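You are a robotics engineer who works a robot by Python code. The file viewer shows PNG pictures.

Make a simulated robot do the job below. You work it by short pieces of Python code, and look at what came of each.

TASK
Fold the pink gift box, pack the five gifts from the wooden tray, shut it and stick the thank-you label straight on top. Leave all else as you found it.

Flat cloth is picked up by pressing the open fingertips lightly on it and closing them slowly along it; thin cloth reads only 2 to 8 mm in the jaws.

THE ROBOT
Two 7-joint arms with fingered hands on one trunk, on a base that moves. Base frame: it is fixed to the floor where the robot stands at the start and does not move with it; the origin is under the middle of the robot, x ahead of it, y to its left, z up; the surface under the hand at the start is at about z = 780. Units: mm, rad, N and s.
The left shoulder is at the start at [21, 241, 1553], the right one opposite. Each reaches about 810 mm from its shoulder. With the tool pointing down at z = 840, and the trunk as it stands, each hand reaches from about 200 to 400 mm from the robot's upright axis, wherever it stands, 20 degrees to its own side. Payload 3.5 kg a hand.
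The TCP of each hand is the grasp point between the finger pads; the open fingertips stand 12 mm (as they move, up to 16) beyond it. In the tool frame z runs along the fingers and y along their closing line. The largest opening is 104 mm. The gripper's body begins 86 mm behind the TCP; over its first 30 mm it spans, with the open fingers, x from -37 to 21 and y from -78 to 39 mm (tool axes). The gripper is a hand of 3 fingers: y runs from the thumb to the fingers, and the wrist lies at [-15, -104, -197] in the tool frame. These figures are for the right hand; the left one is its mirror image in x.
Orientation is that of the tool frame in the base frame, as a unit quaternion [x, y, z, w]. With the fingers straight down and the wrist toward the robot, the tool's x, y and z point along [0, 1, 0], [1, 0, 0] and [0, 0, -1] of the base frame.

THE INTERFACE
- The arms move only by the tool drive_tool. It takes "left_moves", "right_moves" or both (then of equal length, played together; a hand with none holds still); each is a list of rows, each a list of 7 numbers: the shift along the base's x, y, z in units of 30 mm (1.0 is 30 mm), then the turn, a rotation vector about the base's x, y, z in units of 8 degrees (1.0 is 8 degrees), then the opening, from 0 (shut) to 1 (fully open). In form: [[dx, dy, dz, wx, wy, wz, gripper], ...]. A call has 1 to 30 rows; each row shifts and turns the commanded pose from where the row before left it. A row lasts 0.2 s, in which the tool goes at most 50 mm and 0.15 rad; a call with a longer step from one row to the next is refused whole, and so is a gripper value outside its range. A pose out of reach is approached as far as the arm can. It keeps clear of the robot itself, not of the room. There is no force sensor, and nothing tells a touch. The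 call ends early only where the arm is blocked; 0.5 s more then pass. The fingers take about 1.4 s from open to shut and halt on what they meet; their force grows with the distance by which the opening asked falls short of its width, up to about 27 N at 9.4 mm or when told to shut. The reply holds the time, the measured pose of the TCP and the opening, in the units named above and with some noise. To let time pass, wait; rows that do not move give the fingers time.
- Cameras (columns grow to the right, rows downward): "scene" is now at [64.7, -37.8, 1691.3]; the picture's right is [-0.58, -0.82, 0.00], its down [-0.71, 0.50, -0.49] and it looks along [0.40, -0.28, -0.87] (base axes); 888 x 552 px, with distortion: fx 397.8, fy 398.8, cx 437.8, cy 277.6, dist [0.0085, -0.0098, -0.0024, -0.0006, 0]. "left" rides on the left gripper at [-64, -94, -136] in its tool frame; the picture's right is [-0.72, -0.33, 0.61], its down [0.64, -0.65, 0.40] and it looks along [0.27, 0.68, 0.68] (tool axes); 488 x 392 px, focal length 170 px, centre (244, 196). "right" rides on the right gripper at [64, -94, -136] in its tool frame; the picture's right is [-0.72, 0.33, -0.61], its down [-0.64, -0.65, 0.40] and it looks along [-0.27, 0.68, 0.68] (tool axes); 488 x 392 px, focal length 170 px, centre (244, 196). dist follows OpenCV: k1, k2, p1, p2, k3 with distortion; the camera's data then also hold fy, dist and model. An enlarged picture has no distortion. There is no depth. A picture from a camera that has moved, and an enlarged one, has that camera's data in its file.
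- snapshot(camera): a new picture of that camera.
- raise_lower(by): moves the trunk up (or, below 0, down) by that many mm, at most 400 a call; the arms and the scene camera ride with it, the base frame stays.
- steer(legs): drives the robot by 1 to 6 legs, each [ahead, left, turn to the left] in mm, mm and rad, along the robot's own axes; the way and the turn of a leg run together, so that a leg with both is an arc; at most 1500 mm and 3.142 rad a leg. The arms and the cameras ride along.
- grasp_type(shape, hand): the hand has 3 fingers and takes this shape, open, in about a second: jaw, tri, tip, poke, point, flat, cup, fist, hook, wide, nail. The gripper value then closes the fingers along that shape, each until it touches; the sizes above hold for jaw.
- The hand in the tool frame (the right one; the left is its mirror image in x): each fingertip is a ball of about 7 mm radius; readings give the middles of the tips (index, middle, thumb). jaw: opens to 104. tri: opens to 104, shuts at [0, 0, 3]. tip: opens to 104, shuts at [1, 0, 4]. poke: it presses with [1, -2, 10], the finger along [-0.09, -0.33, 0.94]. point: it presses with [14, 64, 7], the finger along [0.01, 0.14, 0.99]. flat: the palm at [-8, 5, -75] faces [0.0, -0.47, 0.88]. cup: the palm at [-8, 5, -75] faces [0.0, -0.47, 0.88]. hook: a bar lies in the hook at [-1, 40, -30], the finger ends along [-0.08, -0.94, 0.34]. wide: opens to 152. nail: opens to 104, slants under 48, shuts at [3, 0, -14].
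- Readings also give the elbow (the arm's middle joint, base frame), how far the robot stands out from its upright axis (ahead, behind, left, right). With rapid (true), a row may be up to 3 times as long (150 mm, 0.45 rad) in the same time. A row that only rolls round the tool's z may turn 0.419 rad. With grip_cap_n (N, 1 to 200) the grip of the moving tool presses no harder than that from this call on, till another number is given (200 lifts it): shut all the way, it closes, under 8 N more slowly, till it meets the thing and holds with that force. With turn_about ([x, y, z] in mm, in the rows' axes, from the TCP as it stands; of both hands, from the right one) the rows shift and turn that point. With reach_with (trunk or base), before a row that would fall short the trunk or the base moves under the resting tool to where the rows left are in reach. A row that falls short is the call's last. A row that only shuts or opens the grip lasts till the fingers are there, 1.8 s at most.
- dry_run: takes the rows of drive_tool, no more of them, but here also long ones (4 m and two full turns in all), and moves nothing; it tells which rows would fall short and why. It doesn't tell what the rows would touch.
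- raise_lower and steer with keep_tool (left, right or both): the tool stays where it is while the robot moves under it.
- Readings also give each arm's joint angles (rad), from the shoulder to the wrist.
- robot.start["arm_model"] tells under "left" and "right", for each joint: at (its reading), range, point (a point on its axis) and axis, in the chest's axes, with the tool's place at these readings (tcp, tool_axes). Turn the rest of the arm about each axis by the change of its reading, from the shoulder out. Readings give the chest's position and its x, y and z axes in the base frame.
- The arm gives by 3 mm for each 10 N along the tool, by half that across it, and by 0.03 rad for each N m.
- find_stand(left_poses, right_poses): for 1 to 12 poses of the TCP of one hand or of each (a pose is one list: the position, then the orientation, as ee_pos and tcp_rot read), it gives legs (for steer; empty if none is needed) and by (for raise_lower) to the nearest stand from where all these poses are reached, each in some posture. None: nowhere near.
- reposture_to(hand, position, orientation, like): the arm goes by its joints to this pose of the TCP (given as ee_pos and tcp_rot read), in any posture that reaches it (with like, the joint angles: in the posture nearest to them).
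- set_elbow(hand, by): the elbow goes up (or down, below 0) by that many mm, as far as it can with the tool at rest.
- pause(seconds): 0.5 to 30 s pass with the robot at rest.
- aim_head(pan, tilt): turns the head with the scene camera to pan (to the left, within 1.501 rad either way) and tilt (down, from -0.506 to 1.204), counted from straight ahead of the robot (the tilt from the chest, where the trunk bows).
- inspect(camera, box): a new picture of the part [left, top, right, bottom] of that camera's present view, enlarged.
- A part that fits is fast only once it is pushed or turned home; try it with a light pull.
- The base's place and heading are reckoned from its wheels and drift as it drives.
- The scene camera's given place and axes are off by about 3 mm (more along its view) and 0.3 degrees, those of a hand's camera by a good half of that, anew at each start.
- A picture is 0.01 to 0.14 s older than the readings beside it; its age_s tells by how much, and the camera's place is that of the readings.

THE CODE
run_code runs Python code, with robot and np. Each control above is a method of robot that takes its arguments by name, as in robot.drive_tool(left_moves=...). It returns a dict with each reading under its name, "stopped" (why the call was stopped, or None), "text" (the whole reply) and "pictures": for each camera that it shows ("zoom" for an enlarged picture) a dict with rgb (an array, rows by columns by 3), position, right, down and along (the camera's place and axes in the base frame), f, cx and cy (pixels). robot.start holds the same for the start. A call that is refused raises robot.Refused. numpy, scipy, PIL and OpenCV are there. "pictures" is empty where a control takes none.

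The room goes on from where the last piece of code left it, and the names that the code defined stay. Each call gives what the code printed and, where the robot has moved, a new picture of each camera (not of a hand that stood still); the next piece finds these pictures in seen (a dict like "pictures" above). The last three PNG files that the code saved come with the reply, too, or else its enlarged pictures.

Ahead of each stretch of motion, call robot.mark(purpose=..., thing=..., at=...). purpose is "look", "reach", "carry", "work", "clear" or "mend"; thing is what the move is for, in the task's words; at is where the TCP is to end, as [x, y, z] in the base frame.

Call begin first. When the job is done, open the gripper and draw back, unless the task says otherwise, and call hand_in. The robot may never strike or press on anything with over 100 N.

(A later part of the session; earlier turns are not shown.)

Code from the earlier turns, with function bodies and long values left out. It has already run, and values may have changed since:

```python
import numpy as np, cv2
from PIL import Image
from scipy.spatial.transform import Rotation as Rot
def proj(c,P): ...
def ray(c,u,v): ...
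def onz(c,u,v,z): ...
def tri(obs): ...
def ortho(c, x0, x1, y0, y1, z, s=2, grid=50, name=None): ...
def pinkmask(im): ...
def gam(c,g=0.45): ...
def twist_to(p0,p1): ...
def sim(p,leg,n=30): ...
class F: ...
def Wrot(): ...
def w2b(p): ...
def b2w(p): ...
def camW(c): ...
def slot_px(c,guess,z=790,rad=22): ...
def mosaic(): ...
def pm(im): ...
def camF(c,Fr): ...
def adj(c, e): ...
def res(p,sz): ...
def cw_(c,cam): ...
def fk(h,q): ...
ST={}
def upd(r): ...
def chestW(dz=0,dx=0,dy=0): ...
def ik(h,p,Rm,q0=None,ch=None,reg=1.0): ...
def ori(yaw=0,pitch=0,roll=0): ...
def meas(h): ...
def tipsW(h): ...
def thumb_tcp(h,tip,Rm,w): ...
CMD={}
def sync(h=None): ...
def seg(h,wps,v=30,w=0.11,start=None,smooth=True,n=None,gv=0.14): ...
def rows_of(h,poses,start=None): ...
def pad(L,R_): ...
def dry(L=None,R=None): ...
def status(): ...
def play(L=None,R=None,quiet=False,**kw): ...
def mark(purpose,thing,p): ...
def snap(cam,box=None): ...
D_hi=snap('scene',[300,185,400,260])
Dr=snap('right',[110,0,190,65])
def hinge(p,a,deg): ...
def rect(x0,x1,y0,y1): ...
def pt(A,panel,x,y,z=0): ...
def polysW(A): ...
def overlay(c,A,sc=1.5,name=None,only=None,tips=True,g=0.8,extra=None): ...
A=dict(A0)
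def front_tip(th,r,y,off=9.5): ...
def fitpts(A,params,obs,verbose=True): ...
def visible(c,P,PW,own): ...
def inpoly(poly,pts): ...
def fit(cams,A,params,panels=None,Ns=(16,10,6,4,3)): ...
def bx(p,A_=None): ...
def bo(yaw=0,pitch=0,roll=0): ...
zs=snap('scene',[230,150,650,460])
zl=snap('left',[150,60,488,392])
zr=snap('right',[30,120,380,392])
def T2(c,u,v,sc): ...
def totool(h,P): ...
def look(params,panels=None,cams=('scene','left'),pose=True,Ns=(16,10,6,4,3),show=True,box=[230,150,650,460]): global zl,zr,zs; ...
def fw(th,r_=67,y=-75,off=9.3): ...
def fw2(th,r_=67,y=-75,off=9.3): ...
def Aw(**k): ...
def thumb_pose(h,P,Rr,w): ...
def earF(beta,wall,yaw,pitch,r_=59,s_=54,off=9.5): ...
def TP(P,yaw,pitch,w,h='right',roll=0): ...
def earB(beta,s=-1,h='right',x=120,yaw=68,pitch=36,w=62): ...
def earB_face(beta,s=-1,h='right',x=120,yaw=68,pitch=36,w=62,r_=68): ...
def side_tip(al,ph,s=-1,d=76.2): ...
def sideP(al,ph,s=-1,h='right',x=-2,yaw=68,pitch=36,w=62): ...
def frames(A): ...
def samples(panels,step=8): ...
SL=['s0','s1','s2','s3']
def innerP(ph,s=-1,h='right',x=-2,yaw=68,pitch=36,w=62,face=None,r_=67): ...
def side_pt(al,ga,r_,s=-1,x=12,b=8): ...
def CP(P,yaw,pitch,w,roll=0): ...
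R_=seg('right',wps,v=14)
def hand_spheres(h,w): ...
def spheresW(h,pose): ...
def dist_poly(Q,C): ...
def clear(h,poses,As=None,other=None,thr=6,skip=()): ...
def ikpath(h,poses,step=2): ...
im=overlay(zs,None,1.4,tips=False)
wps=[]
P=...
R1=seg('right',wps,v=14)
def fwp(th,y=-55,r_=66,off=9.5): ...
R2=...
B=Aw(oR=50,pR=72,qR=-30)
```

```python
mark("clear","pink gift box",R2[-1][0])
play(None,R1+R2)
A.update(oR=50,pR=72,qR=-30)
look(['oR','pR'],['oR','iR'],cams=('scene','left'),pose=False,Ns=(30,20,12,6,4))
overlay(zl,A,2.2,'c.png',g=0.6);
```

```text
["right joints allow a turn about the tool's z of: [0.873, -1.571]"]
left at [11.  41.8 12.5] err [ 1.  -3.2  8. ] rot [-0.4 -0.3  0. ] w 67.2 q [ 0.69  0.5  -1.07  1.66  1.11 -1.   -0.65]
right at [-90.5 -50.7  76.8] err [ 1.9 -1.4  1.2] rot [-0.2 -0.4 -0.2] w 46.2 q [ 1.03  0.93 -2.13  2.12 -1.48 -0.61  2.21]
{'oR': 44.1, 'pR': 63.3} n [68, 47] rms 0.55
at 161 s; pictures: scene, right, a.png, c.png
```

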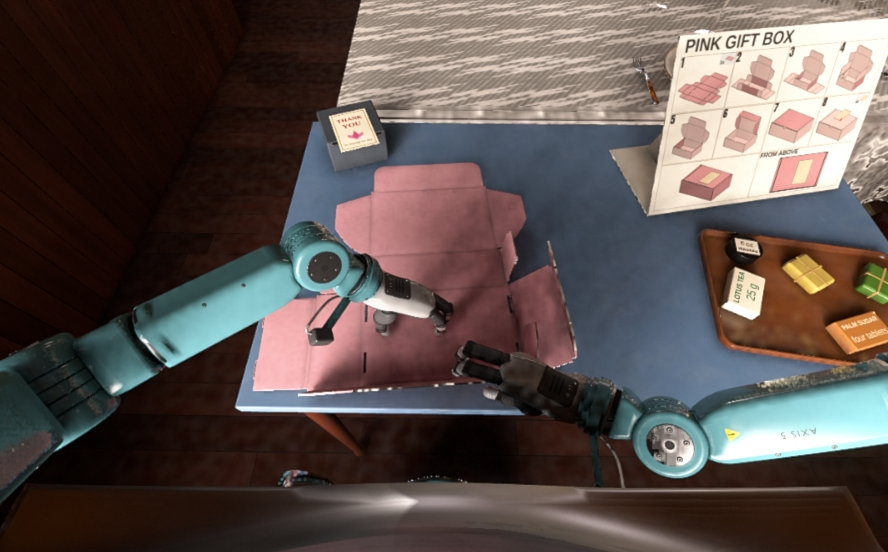

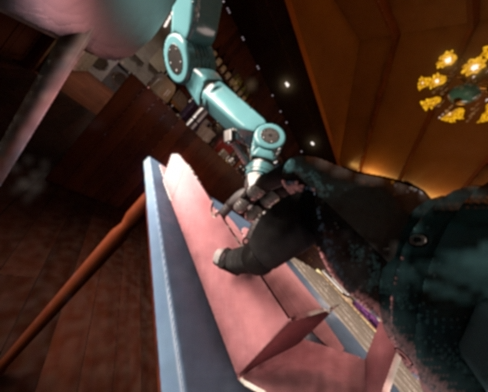

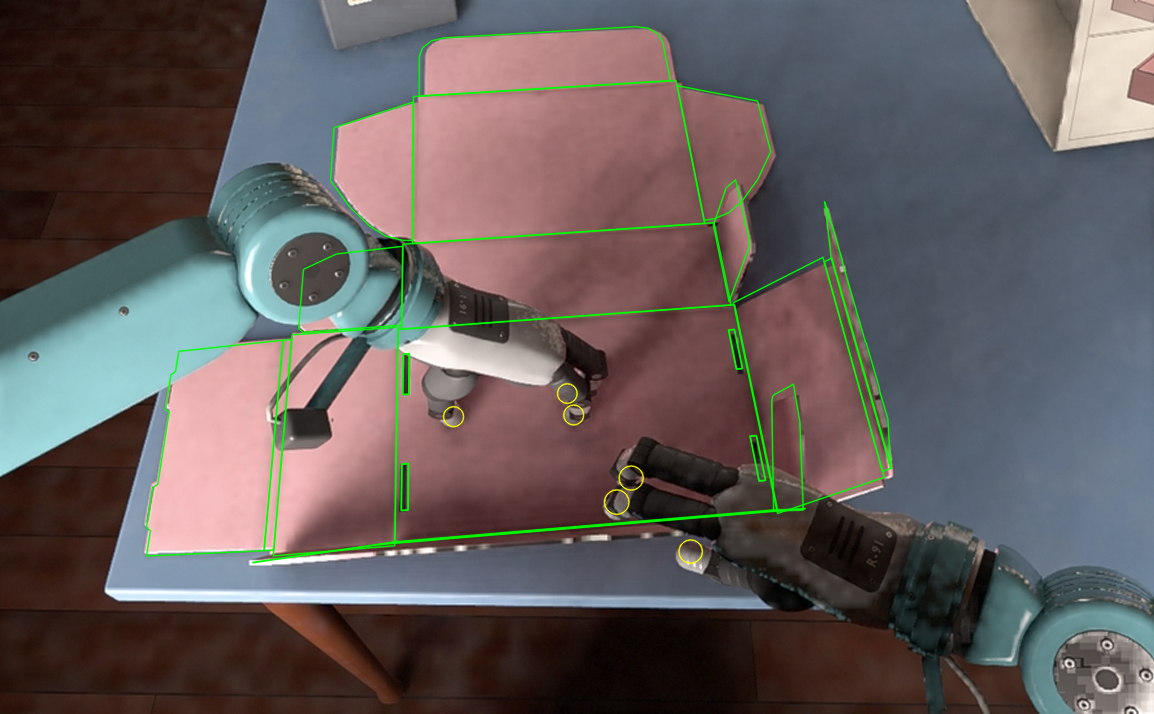

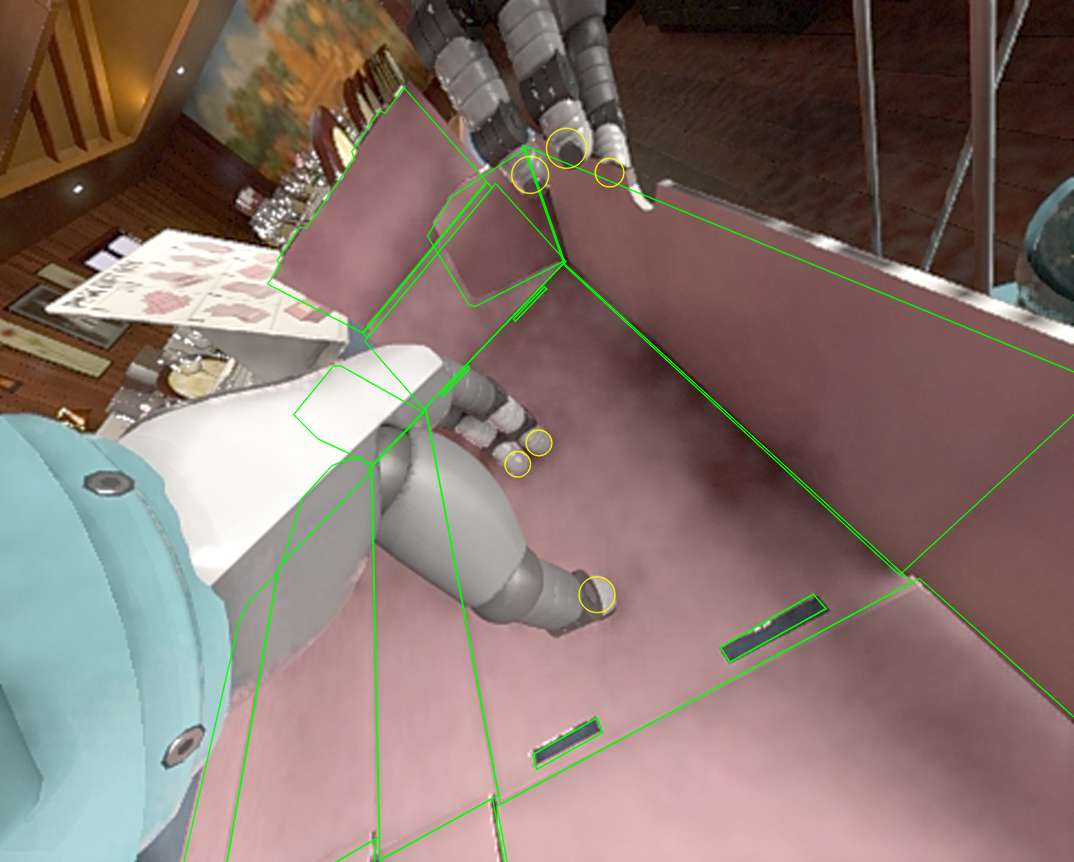

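```python
FLAT=SL+['oL','iL','lid','tuck','dL','dR']
fit([zs],A,['x','y','yaw'],FLAT,Ns=(8,5,3,2))
mark("work","pink gift box",fwp(96)[0])
play(None,seg('right',[fwp(80),fwp(96)],v=10));upd(robot.pause(seconds=4))
A['front']=92;look(['front','eFR'],['front','eFL','eFR'],cams=('scene',),pose=FLAT,show=False)
play(None,seg('right',[fwp(85),fwp(76,r_=72),TP([-100,-52,94],57,38,46)],v=10))
A['front']=80;look(['front','eFR'],['front','eFL','eFR'],cams=('scene',),pose=FLAT)
```

```text
{'x': 10.9, 'y': -3.9, 'yaw': 4.3} n [328] rms 0.21
["right joints allow a turn about the tool's z of: [1.396, -1.571]"]
left at [11.  41.8 12.5] err [ 1.  -3.2  8. ] rot [-0.4 -0.3  0. ] w 67.2 q [ 0.69  0.5  -1.07  1.66  1.11 -1.   -0.65]
right at [-58.4 -47.2  88.4] err [-0.7 -1.5  0.8] rot [-0.4 -0.2 -0.1] w 48.1 q [ 1.08  0.92 -2.08  2.1  -1.41 -0.54  2.23]
{'x': 12.6, 'y': -3.8, 'yaw': 4.9} n [345] rms 0.36
{'front': 89.9, 'eFR': 90.0} n [80] rms 0.48
["right joints allow a turn about the tool's z of: [0.698, -1.396]"]
left at [12.1 41.8 12.5] err [ 2.1 -3.2  8. ] rot [-0.2 -0.3  0.2] w 67.2 q [ 0.69  0.5  -1.07  1.66  1.11 -1.   -0.65]
right at [-71. -45. 115.] err [ 0.8 -0.7  0.8] rot [-0.  -0.1 -0.4] w 45.3 q [ 1.15  0.95 -2.1   2.23 -1.22 -0.53  2.05]
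{'x': 12.9, 'y': -4.1, 'yaw': 5.0} n [346] rms 0.24
{'front': 80.5, 'eFR': 84.7} n [73] rms 0.5
at 169 s; pictures: scene, right, a.png
```

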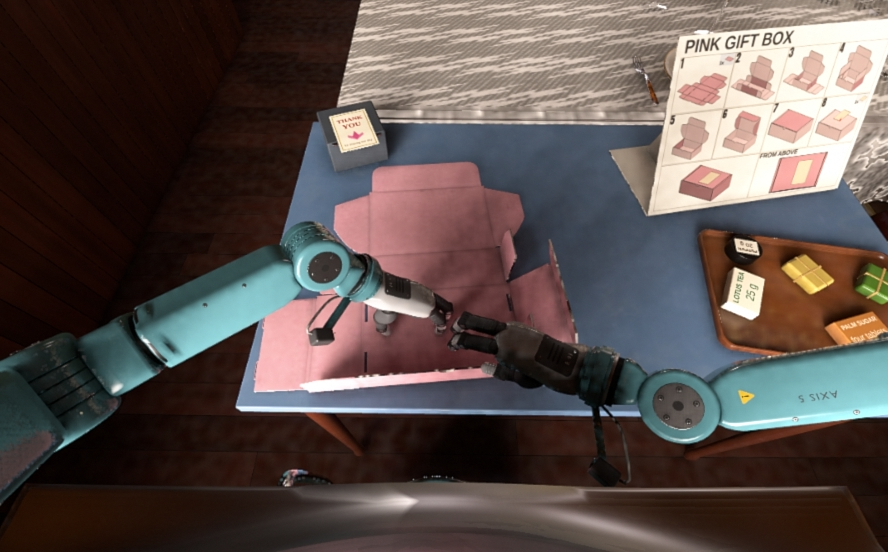

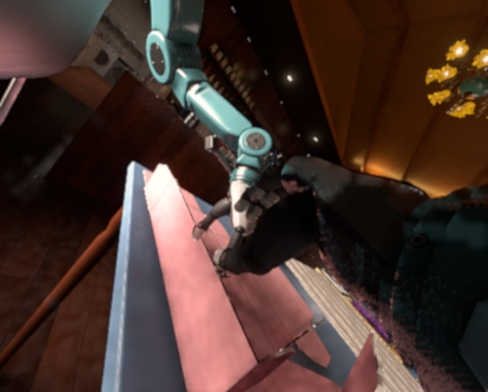

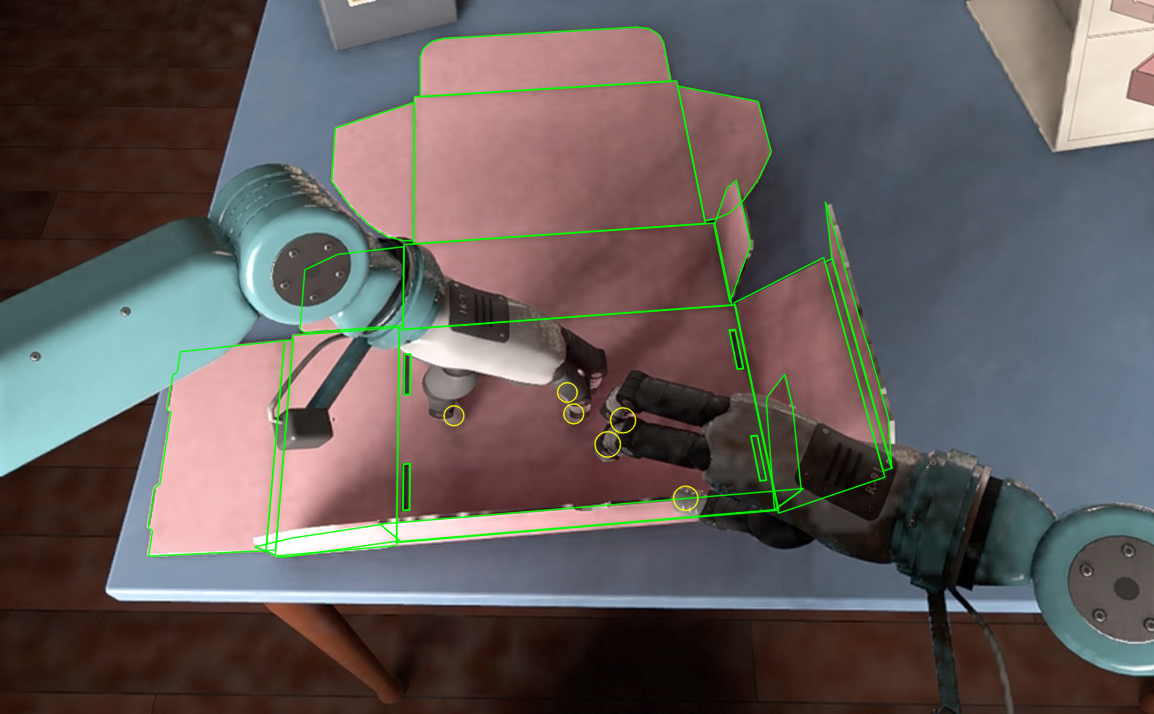

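```python
def TL(P,yaw,pitch,w,roll=0): return TP(P,-yaw,pitch,w,'left',roll)
p0=CMD['left'][0]
L=seg('left',[(p0+[3,8,30],None,None,20),TL([70,160,60],76,20,64),TL([118,216,24],68,36,62),TL([120,215,12],68,36,62)+(8,)],v=30)
R_=[CMD['right']]*2+seg('right',[CP([-45,-30,112],62,25,56),CP([-8,-12,70],70,6,66),CP([0,-8,22],72,0,68)+(20,),CP([0,-8,5],72,0,68)+(6,)],v=25)
clear('left',L,other=R_);clear('right',R_,other=L);ikpath('left',L);ikpath('right',R_);dry(L,R_)
mark("reach","pink gift box",L[-1][0])
play(L,R_)
look([],pose=SL+['oL','iL','lid','tuck','dL','dR','eBL']);print(tipsW('left'),tipsW('right'))
overlay(snap('left',[198,220,338,320]),A,2.2,'b.png',g=0.8);
```

```text
clear left 10 {'table': (4.6, 'thumb', 9)}
clear right 13 {'base': (-8.5, 'tip', 12), 'table': (-5.0, 'tip', 12)}
ik left max err 0.0 q end [ 0.41  0.55 -0.38  1.18  1.99 -0.97 -1.63] elbow [-218.  389.  217.]
ik right max err 0.0 q end [ 1.66  0.16 -2.54  1.65 -0.36 -0.13  1.97] elbow [ -27. -272.  433.]
DRY 13 every row is in reach
left fingertips at the last pose, as now bent (base frame): [[436.0, -424.0, 838.0], [430.0, -409.0, 838.0], [368.0, -436.0, 790.0]]
right fingertips at the last pose, as now bent (base frame): [[547.0, -576.0, 784.0], [554.0, -561.0, 785.0], [604.0, -597.0, 785.0]]
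["left joints allow a turn about the tool's z of: [1.92, -0.698]", "right joints allow a turn about the tool's z of: [3.142, -5.411]"]
left at [126.8 194.   36. ] err [-0.4  0.  -0.1] rot [ 0.2  0.2 -0. ] w 62.1 q [ 0.44  0.58 -0.46  1.17  2.05 -0.93 -1.65]
right at [ 15.9 -11.8  12.1] err [2.3 0.3 7.1] rot [-0.1 -0.6  0.1] w 67.8 q [ 1.67  0.18 -2.52  1.66 -0.19 -0.12  1.79]
{'x': 13.1, 'y': -3.7, 'yaw': 4.9} n [358] rms 0.19
[[136.34 161.59  54.71]
 [151.51 169.26  54.62]
 [113.25 220.53  11.28]] [[ 19.31  29.73   7.67]
 [ 35.34  25.44   9.34]
 [  6.45 -53.2    9.67]]
at 172 s; pictures: scene, right, left, a.png, b.png
```

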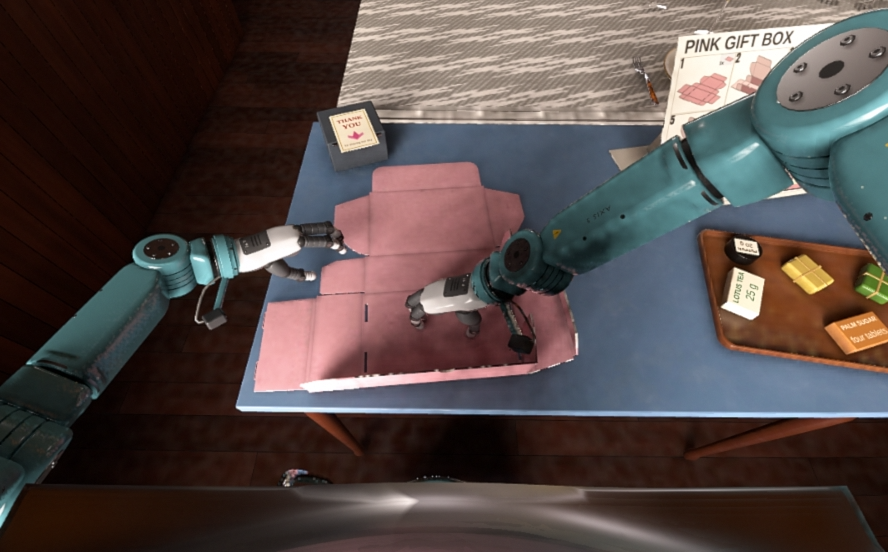

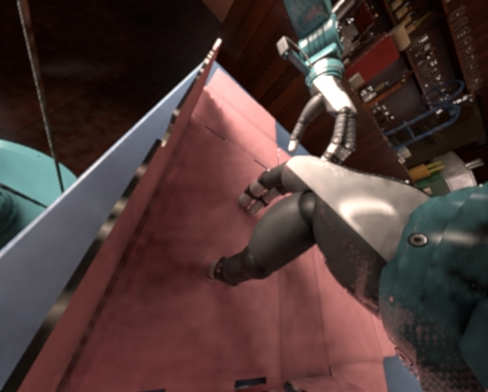

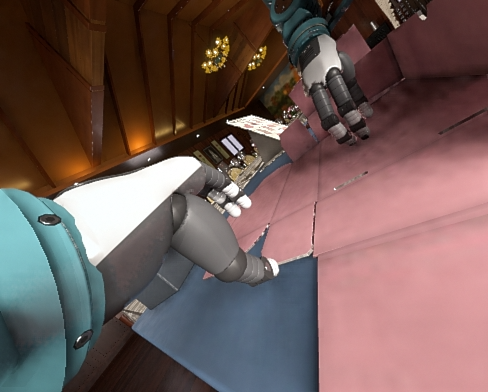

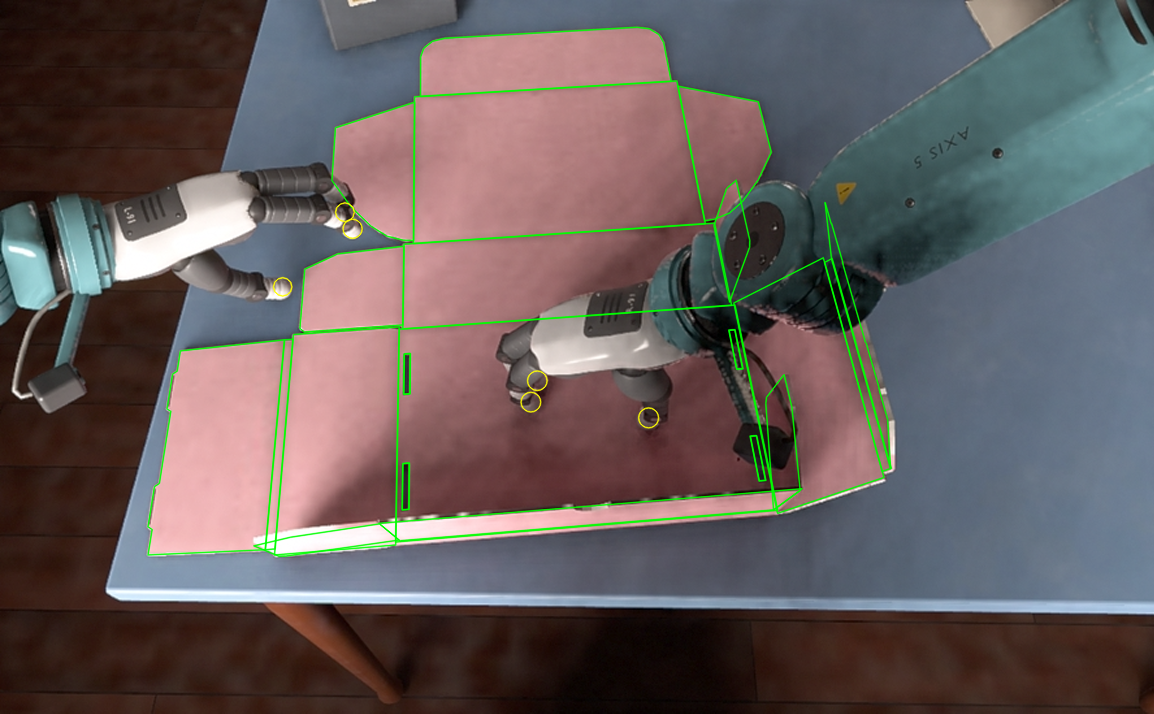

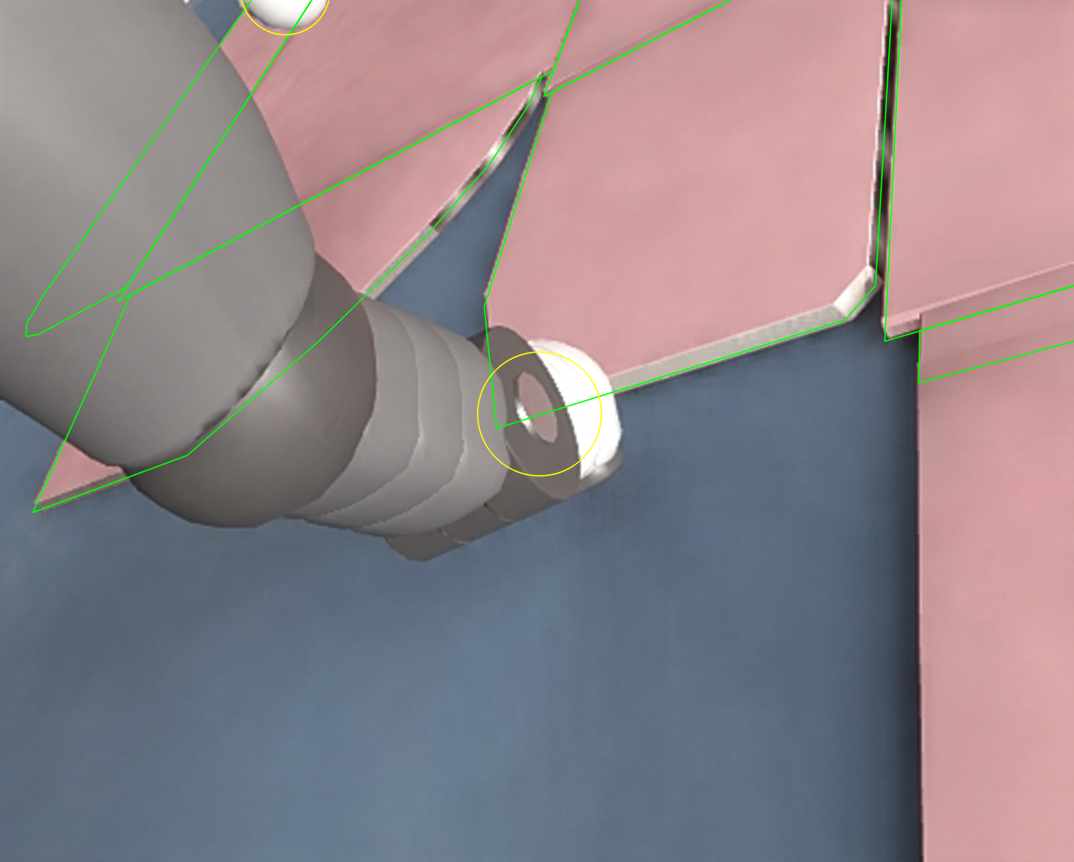

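```python
mark("work","pink gift box",earB(149,1,'left')[0])
play(seg('left',[TL([120,212,5.5],68,36,62),TL([120,196,5.5],68,36,62),TL([120,199.5,9],68,36,62),earB(6,1,'left'),earB(15,1,'left')+(7,),earB(30,1,'left')+(9,)],v=4,smooth=False))
A['eBL']=27
look(['eBL'],['eBL'],cams=('scene','left'),pose=FLAT,show=False);print(tipsW('left'))
overlay(snap('left',[198,200,358,320]),A,2.2,'b.png',g=0.8);
```

```text
["left joints allow a turn about the tool's z of: [2.094, -0.524]"]
left at [131.4 173.4  67.3] err [ 1.6  2.7 -1.4] rot [ 0.9 -0.   0. ] w 63.2 q [ 0.45  0.63 -0.51  1.34  2.   -0.83 -1.49]
right at [ 16.4 -11.8  11. ] err [2.8 0.3 6. ] rot [ 0.4 -0.7 -0. ] w 66.2 q [ 1.67  0.19 -2.51  1.67 -0.19 -0.13  1.78]
{'x': 12.9, 'y': -3.6, 'yaw': 4.9} n [307] rms 0.2
{'eBL': 24.8} n [32, 23] rms 0.5
[[140.85 140.79  85.7 ]
 [156.03 148.44  85.73]
 [117.38 201.99  40.92]]
at 175 s; pictures: scene, left, b.png
```

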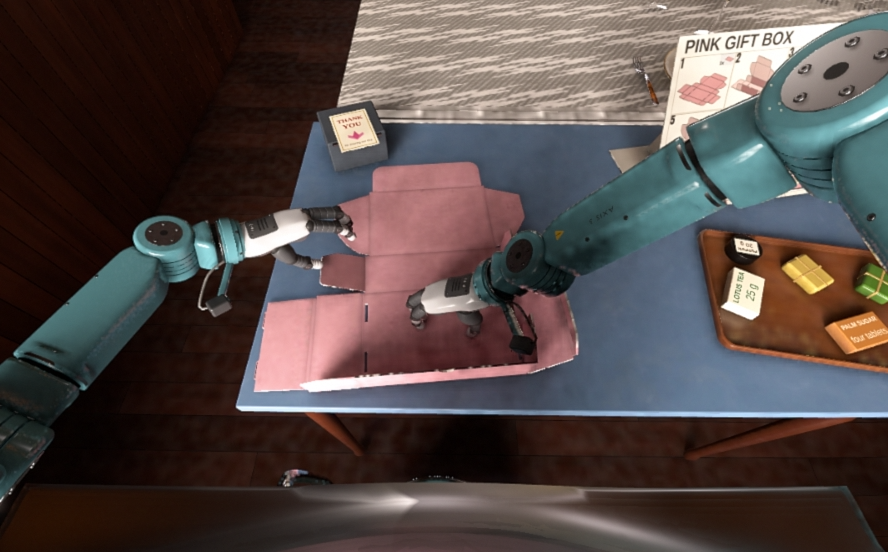

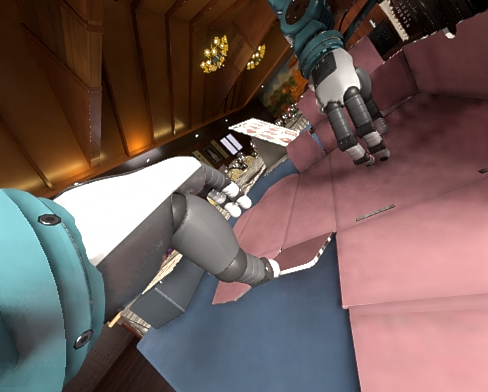

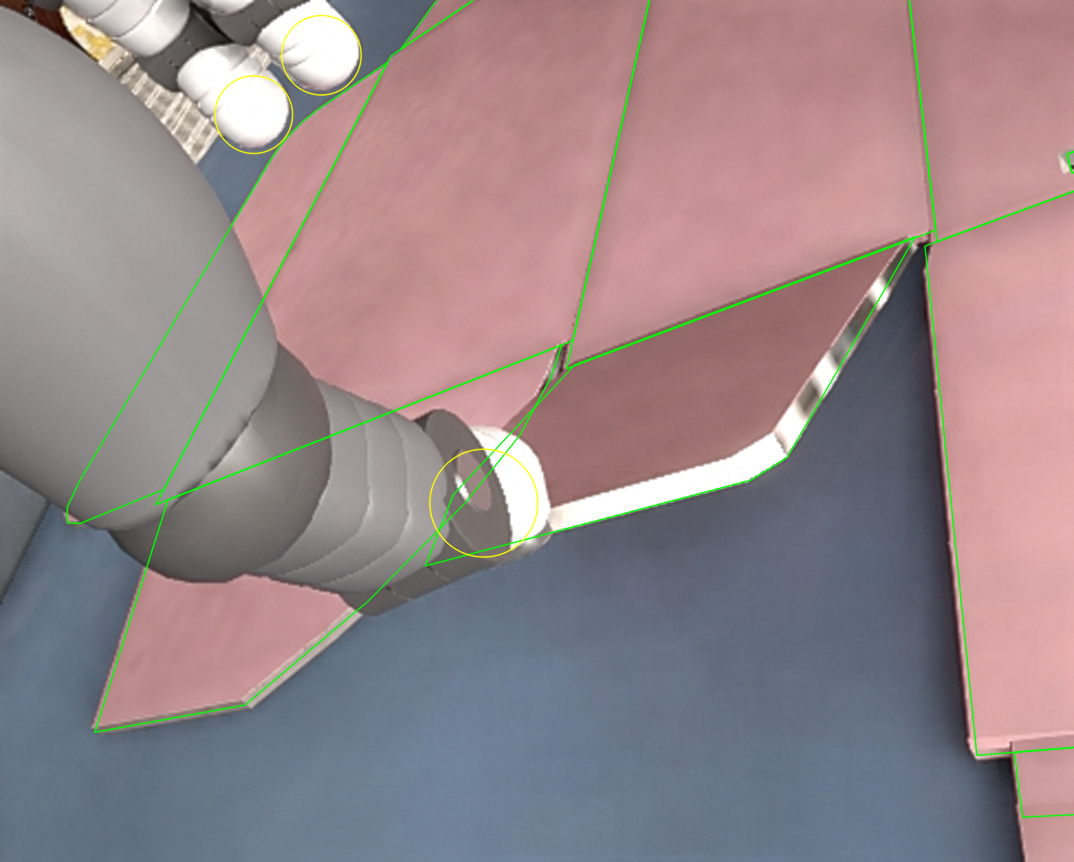

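```python
wps=[earB(b,1,'left') for b in (45,60,75,90,105,120,135,149)]
L=seg('left',wps,v=11);clear('left',L,skip=('eBL',));
R_=seg('right',[(CMD['right'][0]+[0,0,-2.5],)],n=2)
play(L,R_);upd(robot.pause(seconds=4))
A['eBL']=147;look(['eBL'],['eBL'],cams=('scene',),pose=FLAT,show=False)
def ear_n(beta,x,r_,off=9.3):
    b=np.radians(beta);return np.array([x,125.3,-0.8])+r_*np.array([0,np.cos(b),np.sin(b)])+off*np.array([0,np.sin(b),-np.cos(b)])
wps=[TL(ear_n(130,120,64),72,28,56,-2),TL(ear_n(110,120,59),79,17,46,-5),TL(ear_n(94,119,54),85,7,36,-9),TL(ear_n(86,119,52),89,2,26,-12),CP([119,126.5,51.5],-90,0,8,-12),CP([119,126.5,51.5],-90,0,0,-12)]
L=seg('left',wps,v=14);L+=[L[-1]]*2;clear('left',L,skip=('eBL',));ikpath('left',L);dry(L)
mark("reach","pink gift box",L[-1][0])
play(L,grip_cap_n=13)
A['eBL']=90;look(['eBL'],['eBL'],cams=('scene','left'),pose=FLAT);print(tipsW('left'))
overlay(zl,A,2.2,'b.png',g=0.8);
```

```text
clear left 14 {}
["left joints allow a turn about the tool's z of: [2.443, -0.175]", "right joints allow a turn about the tool's z of: [3.316, -5.411]"]
left at [139.4  50.6  66.8] err [-0.4 -1.   0.5] rot [ 0.1  0.1 -0. ] w 61.4 q [ 0.53  0.44 -0.69  1.36  1.79 -0.62 -1.31]
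right at [ 16.6 -11.5  11. ] err [3.  0.6 8.5] rot [ 0.2 -0.9 -0. ] w 66.9 q [ 1.67  0.18 -2.52  1.67 -0.19 -0.13  1.78]
{'x': 13.1, 'y': -3.9, 'yaw': 5.0} n [301] rms 0.21
{'eBL': 151.2} n [29] rms 0.75
clear left 11 {}
ik left max err 0.0 q end [ 1.01  0.4  -1.01  0.97  1.61 -1.3  -1.11] elbow [-90. 338. 295.]
DRY 11 every row is in reach
left fingertips at the last pose, as now bent (base frame): [[495.0, -459.0, 829.0], [497.0, -443.0, 826.0], [419.0, -443.0, 829.0]]
["left joints allow a turn about the tool's z of: [0.349, -3.142]"]
left at [121.7 130.1  51.2] err [ 1.1 -2.4 -0.3] rot [-0.   0.2 -0.2] w 0.1 q [ 1.02  0.4  -1.01  0.96  1.62 -1.3  -1.12]
right at [ 16.5 -11.7  11. ] err [2.9 0.4 8.5] rot [ 0.2 -0.8 -0.1] w 66.9 q [ 1.67  0.18 -2.52  1.67 -0.19 -0.13  1.78]
{'x': 13.0, 'y': -4.0, 'yaw': 5.0} n [311] rms 0.21
{'eBL': 86.8} n [23, 23] rms 1.0
[[115.36 124.01  47.66]
 [132.25 124.74  44.41]
 [119.96 140.06  47.19]]
at 186 s; pictures: scene, left, a.png, b.png
```

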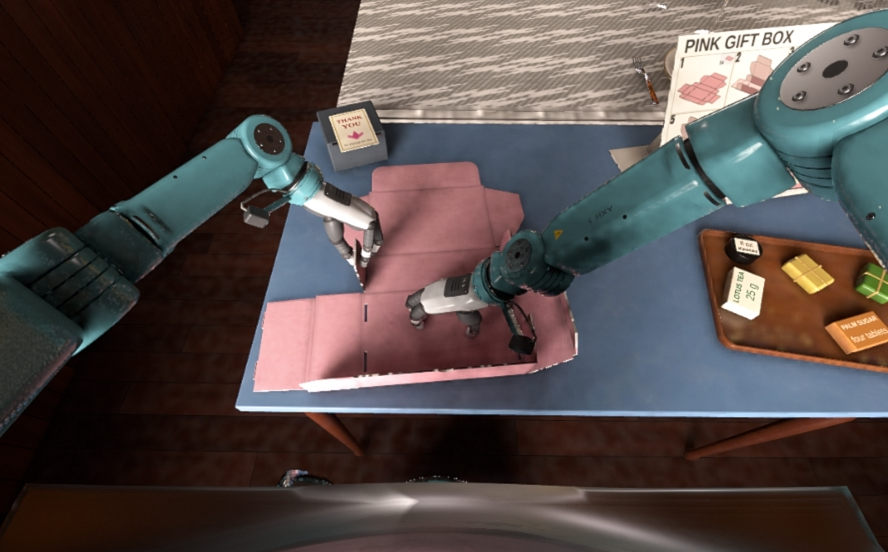

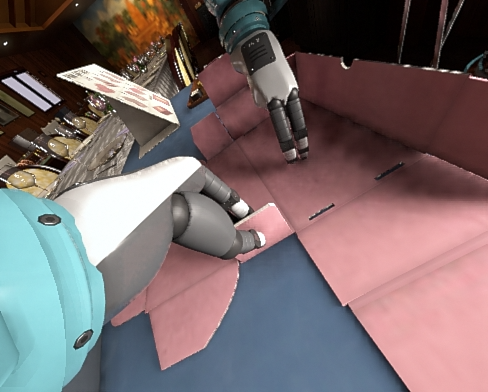

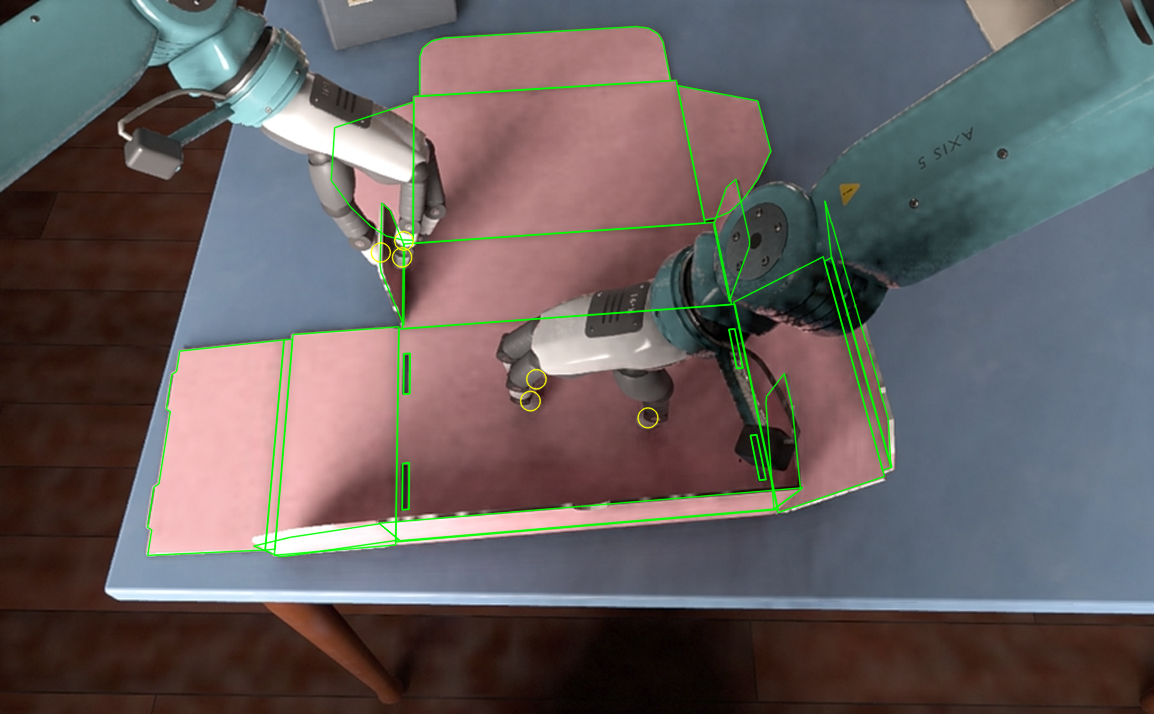

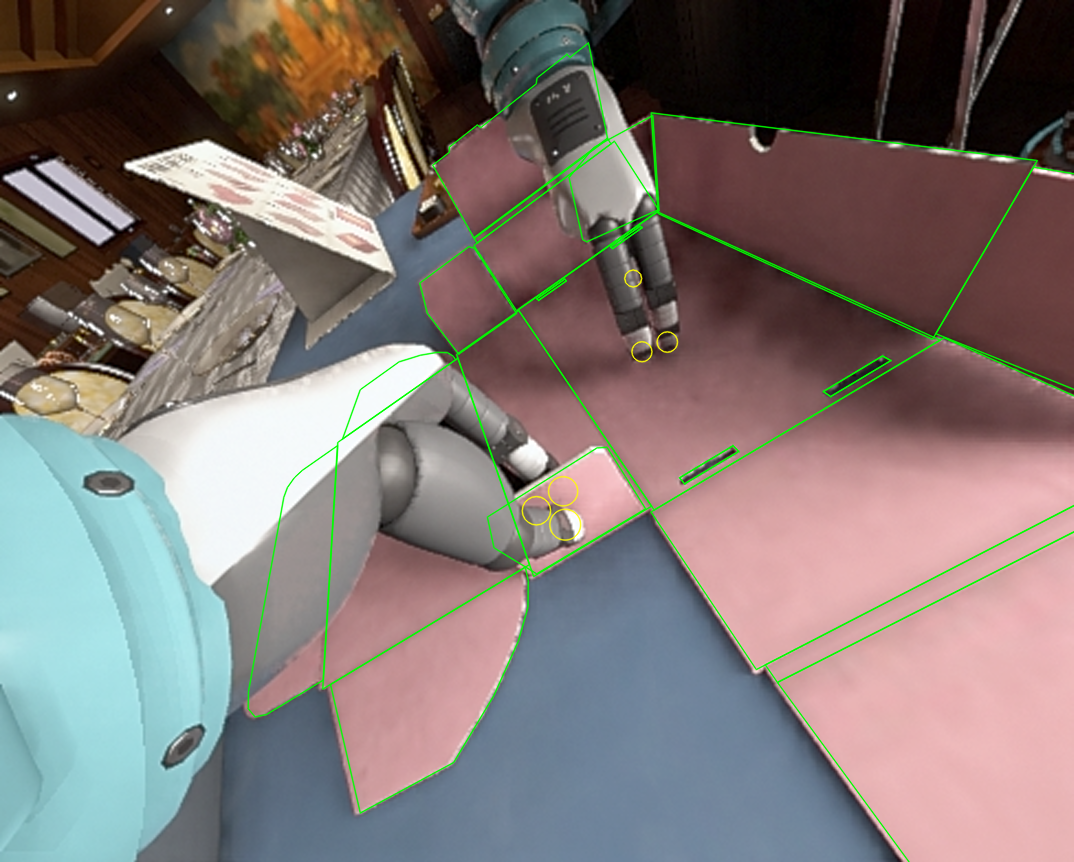

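```python
LAB=[]
for a,b in(((346,395),(110,81)),((537,322),(272,209)),((430,128),(333,146)),((246,194),(196,28))):
    P,e=tri([(D_hi,*a),(Dr,*b)]);LAB.append(P);print(P,e)
LAB=np.array(LAB);print([np.linalg.norm(LAB[i]-LAB[(i+1)%4]).round(1) for i in range(4)])
for a,b in(((309,474),(74,187)),((580,368),(298,343)),((264,350),(90,32)),((555,247),(326,220)),((449,73),(379,166))):
    print(tri([(D_hi,*a),(Dr,*b)]))
zd=snap('scene',[305,90,410,180]);overlay(zd,A,1.4,'a.png',extra=[LAB])
for th in (5,10,15,18,22,30):
    Q=polysW(Aw(back=th))['tuck'];print(th,Q[4:9].round(0).tolist(),dist_poly(Q,np.linspace(LAB[0],LAB[1],20)).min().round(1))
```

```text
[354.36 188.92  71.13] [array([ 0.4, -0.4]), array([-0.7, -0.2])]
[380.9  117.14  71.08] [array([ 1. , -1.4]), array([-1.5, -0.2])]
[487.35 156.21  71.12] [array([-0.3,  0.8]), array([ 0.4, -0.1])]
[461.77 227.64  71.29] [array([ 0.4, -0.3]), array([-0.6, -0.2])]
[np.float64(76.5), np.float64(113.4), np.float64(75.9), np.float64(114.2)]
(array([379.96, 219.46,  -4.88]), [array([-0.5,  1.4]), array([ 0.8, -0.2])])
(array([419.24, 108.82,  -0.99]), [array([ 2.5, -3.8]), array([-3.5, -0.1])])
(array([381.32, 220.72,  68.45]), [array([-1.4,  3.2]), array([ 2.5, -0.1])])
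(array([417.28, 109.35,  71.05]), [array([-0. ,  0.4]), array([ 0. , -0.2])])
(array([522.54, 148.3 ,  66.96]), [array([ 1. , -1.1]), array([-1.2, -0.2])])
5 [[409.0, -60.0, 27.0], [393.0, 120.0, 27.0], [389.0, 131.0, 27.0], [380.0, 138.0, 26.0], [369.0, 140.0, 25.0]] 45.0
10 [[405.0, -60.0, 54.0], [389.0, 119.0, 54.0], [385.0, 131.0, 53.0], [376.0, 138.0, 52.0], [365.0, 140.0, 50.0]] 18.6
15 [[399.0, -60.0, 80.0], [383.0, 119.0, 80.0], [380.0, 130.0, 79.0], [371.0, 137.0, 77.0], [360.0, 139.0, 74.0]] 6.6
18 [[395.0, -61.0, 96.0], [379.0, 118.0, 96.0], [375.0, 130.0, 95.0], [366.0, 137.0, 92.0], [356.0, 139.0, 89.0]] 22.1
22 [[387.0, -62.0, 116.0], [371.0, 118.0, 116.0], [368.0, 129.0, 115.0], [359.0, 136.0, 112.0], [349.0, 138.0, 107.0]] 42.6
30 [[368.0, -63.0, 155.0], [352.0, 116.0, 155.0], [349.0, 127.0, 153.0], [341.0, 135.0, 149.0], [331.0, 137.0, 143.0]] 82.5
at 186 s; pictures: a.png
```

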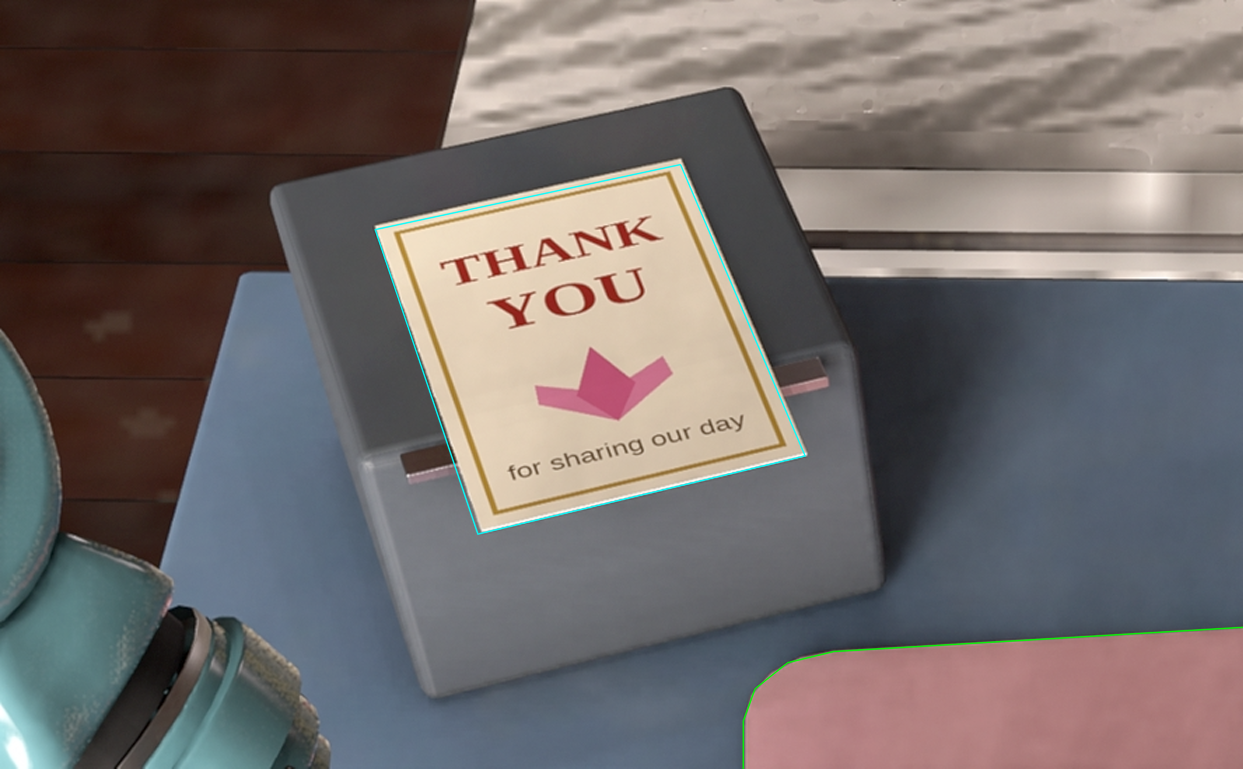

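```python
B0=frames(A)['base'];B1=frames(Aw(x=-2,y=-2,yaw=0))['base'];D=B1@np.linalg.inv(B0)
def moved(pose,D,dz=0): return (D[:3,:3]@pose[0]+D[:3,3]+[0,0,dz],D[:3,:3]@pose[1],pose[2])
I4=np.eye(4)
L=[CMD['left']]*2;R_=seg('right',[moved(CMD['right'],I4,6)],n=2)
L+=seg('left',[moved(CMD['left'],D)],n=5);R_+=seg('right',[moved(CMD['right'],D,6)],n=5,start=R_[-1])
L+=[L[-1]]*3;R_+=[R_[-1]]+seg('right',[moved(CMD['right'],D,0)],n=2,start=R_[-1])
mark("mend","pink gift box",L[-1][0])
play(L,R_)
A.update(x=-1,y=-2,yaw=0.5);look(['eBL'],['eBL'],cams=('scene','left'),pose=FLAT);print(tipsW('left'))
for th in (12,13,14,15):
    Q=polysW(Aw(back=th))['tuck'];print(th,Q[5:9].round(0).tolist(),dist_poly(Q,np.linspace(LAB[0],LAB[1],20)).min().round(1))
```

```text
["left joints allow a turn about the tool's z of: [0.349, -3.316]", "right joints allow a turn about the tool's z of: [2.967, -5.411]"]
left at [119.6 124.   49.7] err [ 2.5 -0.6 -1.8] rot [-0.   0.1  0. ] w 0.2 q [ 1.03  0.35 -1.02  0.9   1.62 -1.35 -1.2 ]
right at [ 2.  -8.7 12.9] err [ 4.1  1.4 10.4] rot [ 0.2 -0.6  0.3] w 59.8 q [ 1.66  0.19 -2.51  1.75 -0.06 -0.26  1.72]
{'x': 12.1, 'y': -2.8, 'yaw': 5.2} n [308] rms 0.28
{'eBL': 99.0} n [29, 25] rms 1.02
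[[112.76 119.25  46.66]
 [128.03 118.96  44.41]
 [118.14 131.86  48.36]]
12 [[386.0, 122.0, 64.0], [382.0, 133.0, 64.0], [373.0, 140.0, 62.0], [362.0, 142.0, 60.0]] 7.7
13 [[385.0, 122.0, 70.0], [381.0, 133.0, 69.0], [372.0, 140.0, 67.0], [361.0, 142.0, 65.0]] 2.4
14 [[383.0, 122.0, 75.0], [379.0, 133.0, 74.0], [371.0, 140.0, 72.0], [360.0, 142.0, 69.0]] 1.6
15 [[382.0, 122.0, 80.0], [378.0, 133.0, 79.0], [369.0, 140.0, 77.0], [358.0, 142.0, 74.0]] 6.7
at 188 s; pictures: scene, right, left, a.png
```

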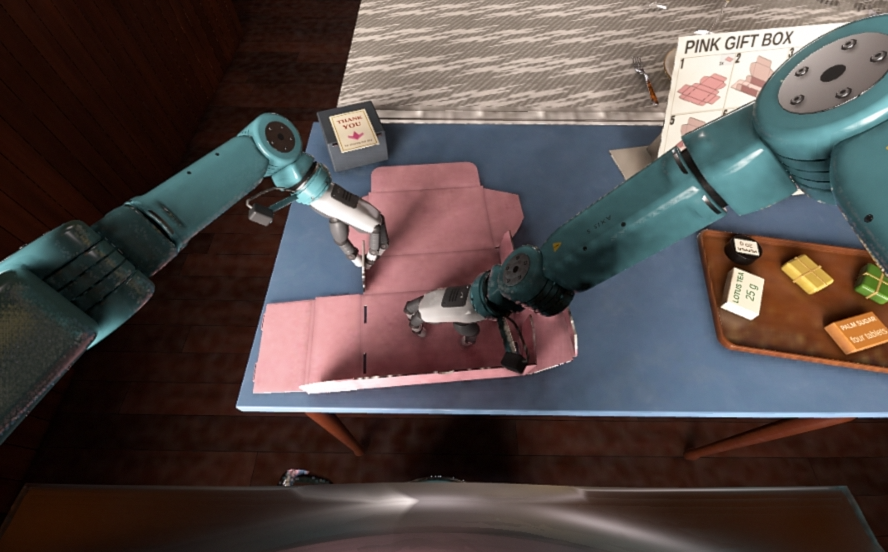

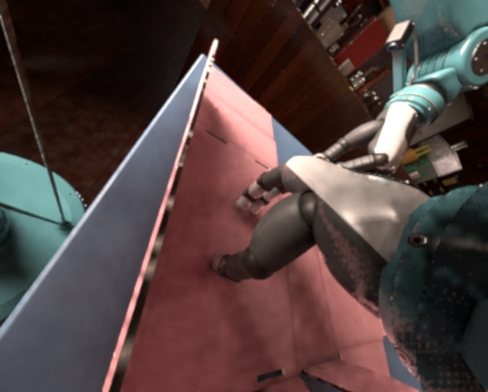

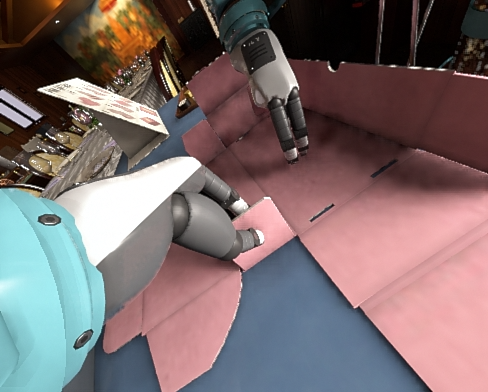

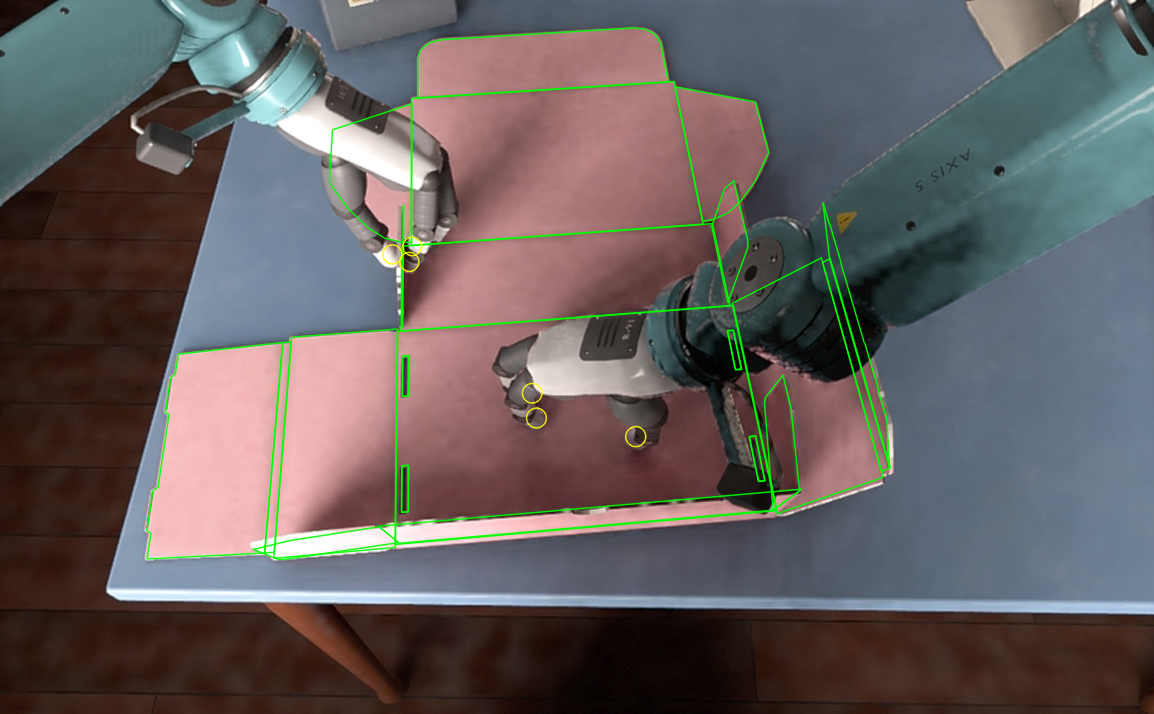

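```python
R_=seg('right',[(CMD['right'][0]+[-8,-2,20],)],n=2)
pL=CMD['left']
L=[pL]*2+seg('left',[(pL[0]+[-20,-8,1.5],Rot.from_euler('z',-1,degrees=True).as_matrix()@pL[1])],n=4)
mark("mend","pink gift box",L[-1][0])
play(L,R_,grip_cap_n=27)
A.update(x=-6,y=-10,yaw=3,eBL=95);look(['eBL'],['eBL'],cams=('scene','left'),pose=False,show=False)
fit([zs],A,['x','y','yaw'],FLAT,Ns=(30,20,12,6,4,3));fit([zs,zl],A,['eBL'],['eBL']);overlay(zs,A,1.3,'a.png');print(tipsW('left'))
for th in (12,13,14,15):
    Q=polysW(Aw(back=th))['tuck'];print(th,Q[5:9].round(0).tolist(),dist_poly(Q,np.linspace(LAB[0],LAB[1],20)).min().round(1))
```

```text
["left joints allow a turn about the tool's z of: [0.524, -3.491]", "right joints allow a turn about the tool's z of: [2.793, -5.411]"]
left at [ 97.7 114.8  51.4] err [ 0.6 -1.8 -1.6] rot [-0.   0.   0.1] w 0.1 q [ 1.    0.42 -1.06  1.07  1.63 -1.31 -1.11]
right at [ -9.1 -12.9  23.2] err [ 1.  -0.8  0.7] rot [-0.2 -0.2  0.1] w 65.4 q [ 1.69  0.22 -2.5   1.83  0.02 -0.3   1.63]
{'eBL': 94.8} n [21, 14] rms 1.71
{'x': -10.6, 'y': -8.7, 'yaw': 4.3} n [298] rms 0.28
{'eBL': 99.3} n [29, 25] rms 0.5
[[ 90.87 110.19  48.35]
 [107.9  110.32  45.75]
 [ 96.15 121.91  49.71]]
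12 [[365.0, 110.0, 64.0], [361.0, 121.0, 64.0], [353.0, 128.0, 62.0], [342.0, 130.0, 60.0]] 18.5
13 [[364.0, 110.0, 70.0], [360.0, 121.0, 69.0], [351.0, 128.0, 67.0], [340.0, 130.0, 65.0]] 18.3
14 [[363.0, 109.0, 75.0], [359.0, 121.0, 74.0], [350.0, 128.0, 72.0], [339.0, 130.0, 69.0]] 19.6
15 [[361.0, 109.0, 80.0], [358.0, 121.0, 79.0], [349.0, 128.0, 77.0], [338.0, 130.0, 74.0]] 22.2
at 191 s; pictures: scene, right, left, a.png
```

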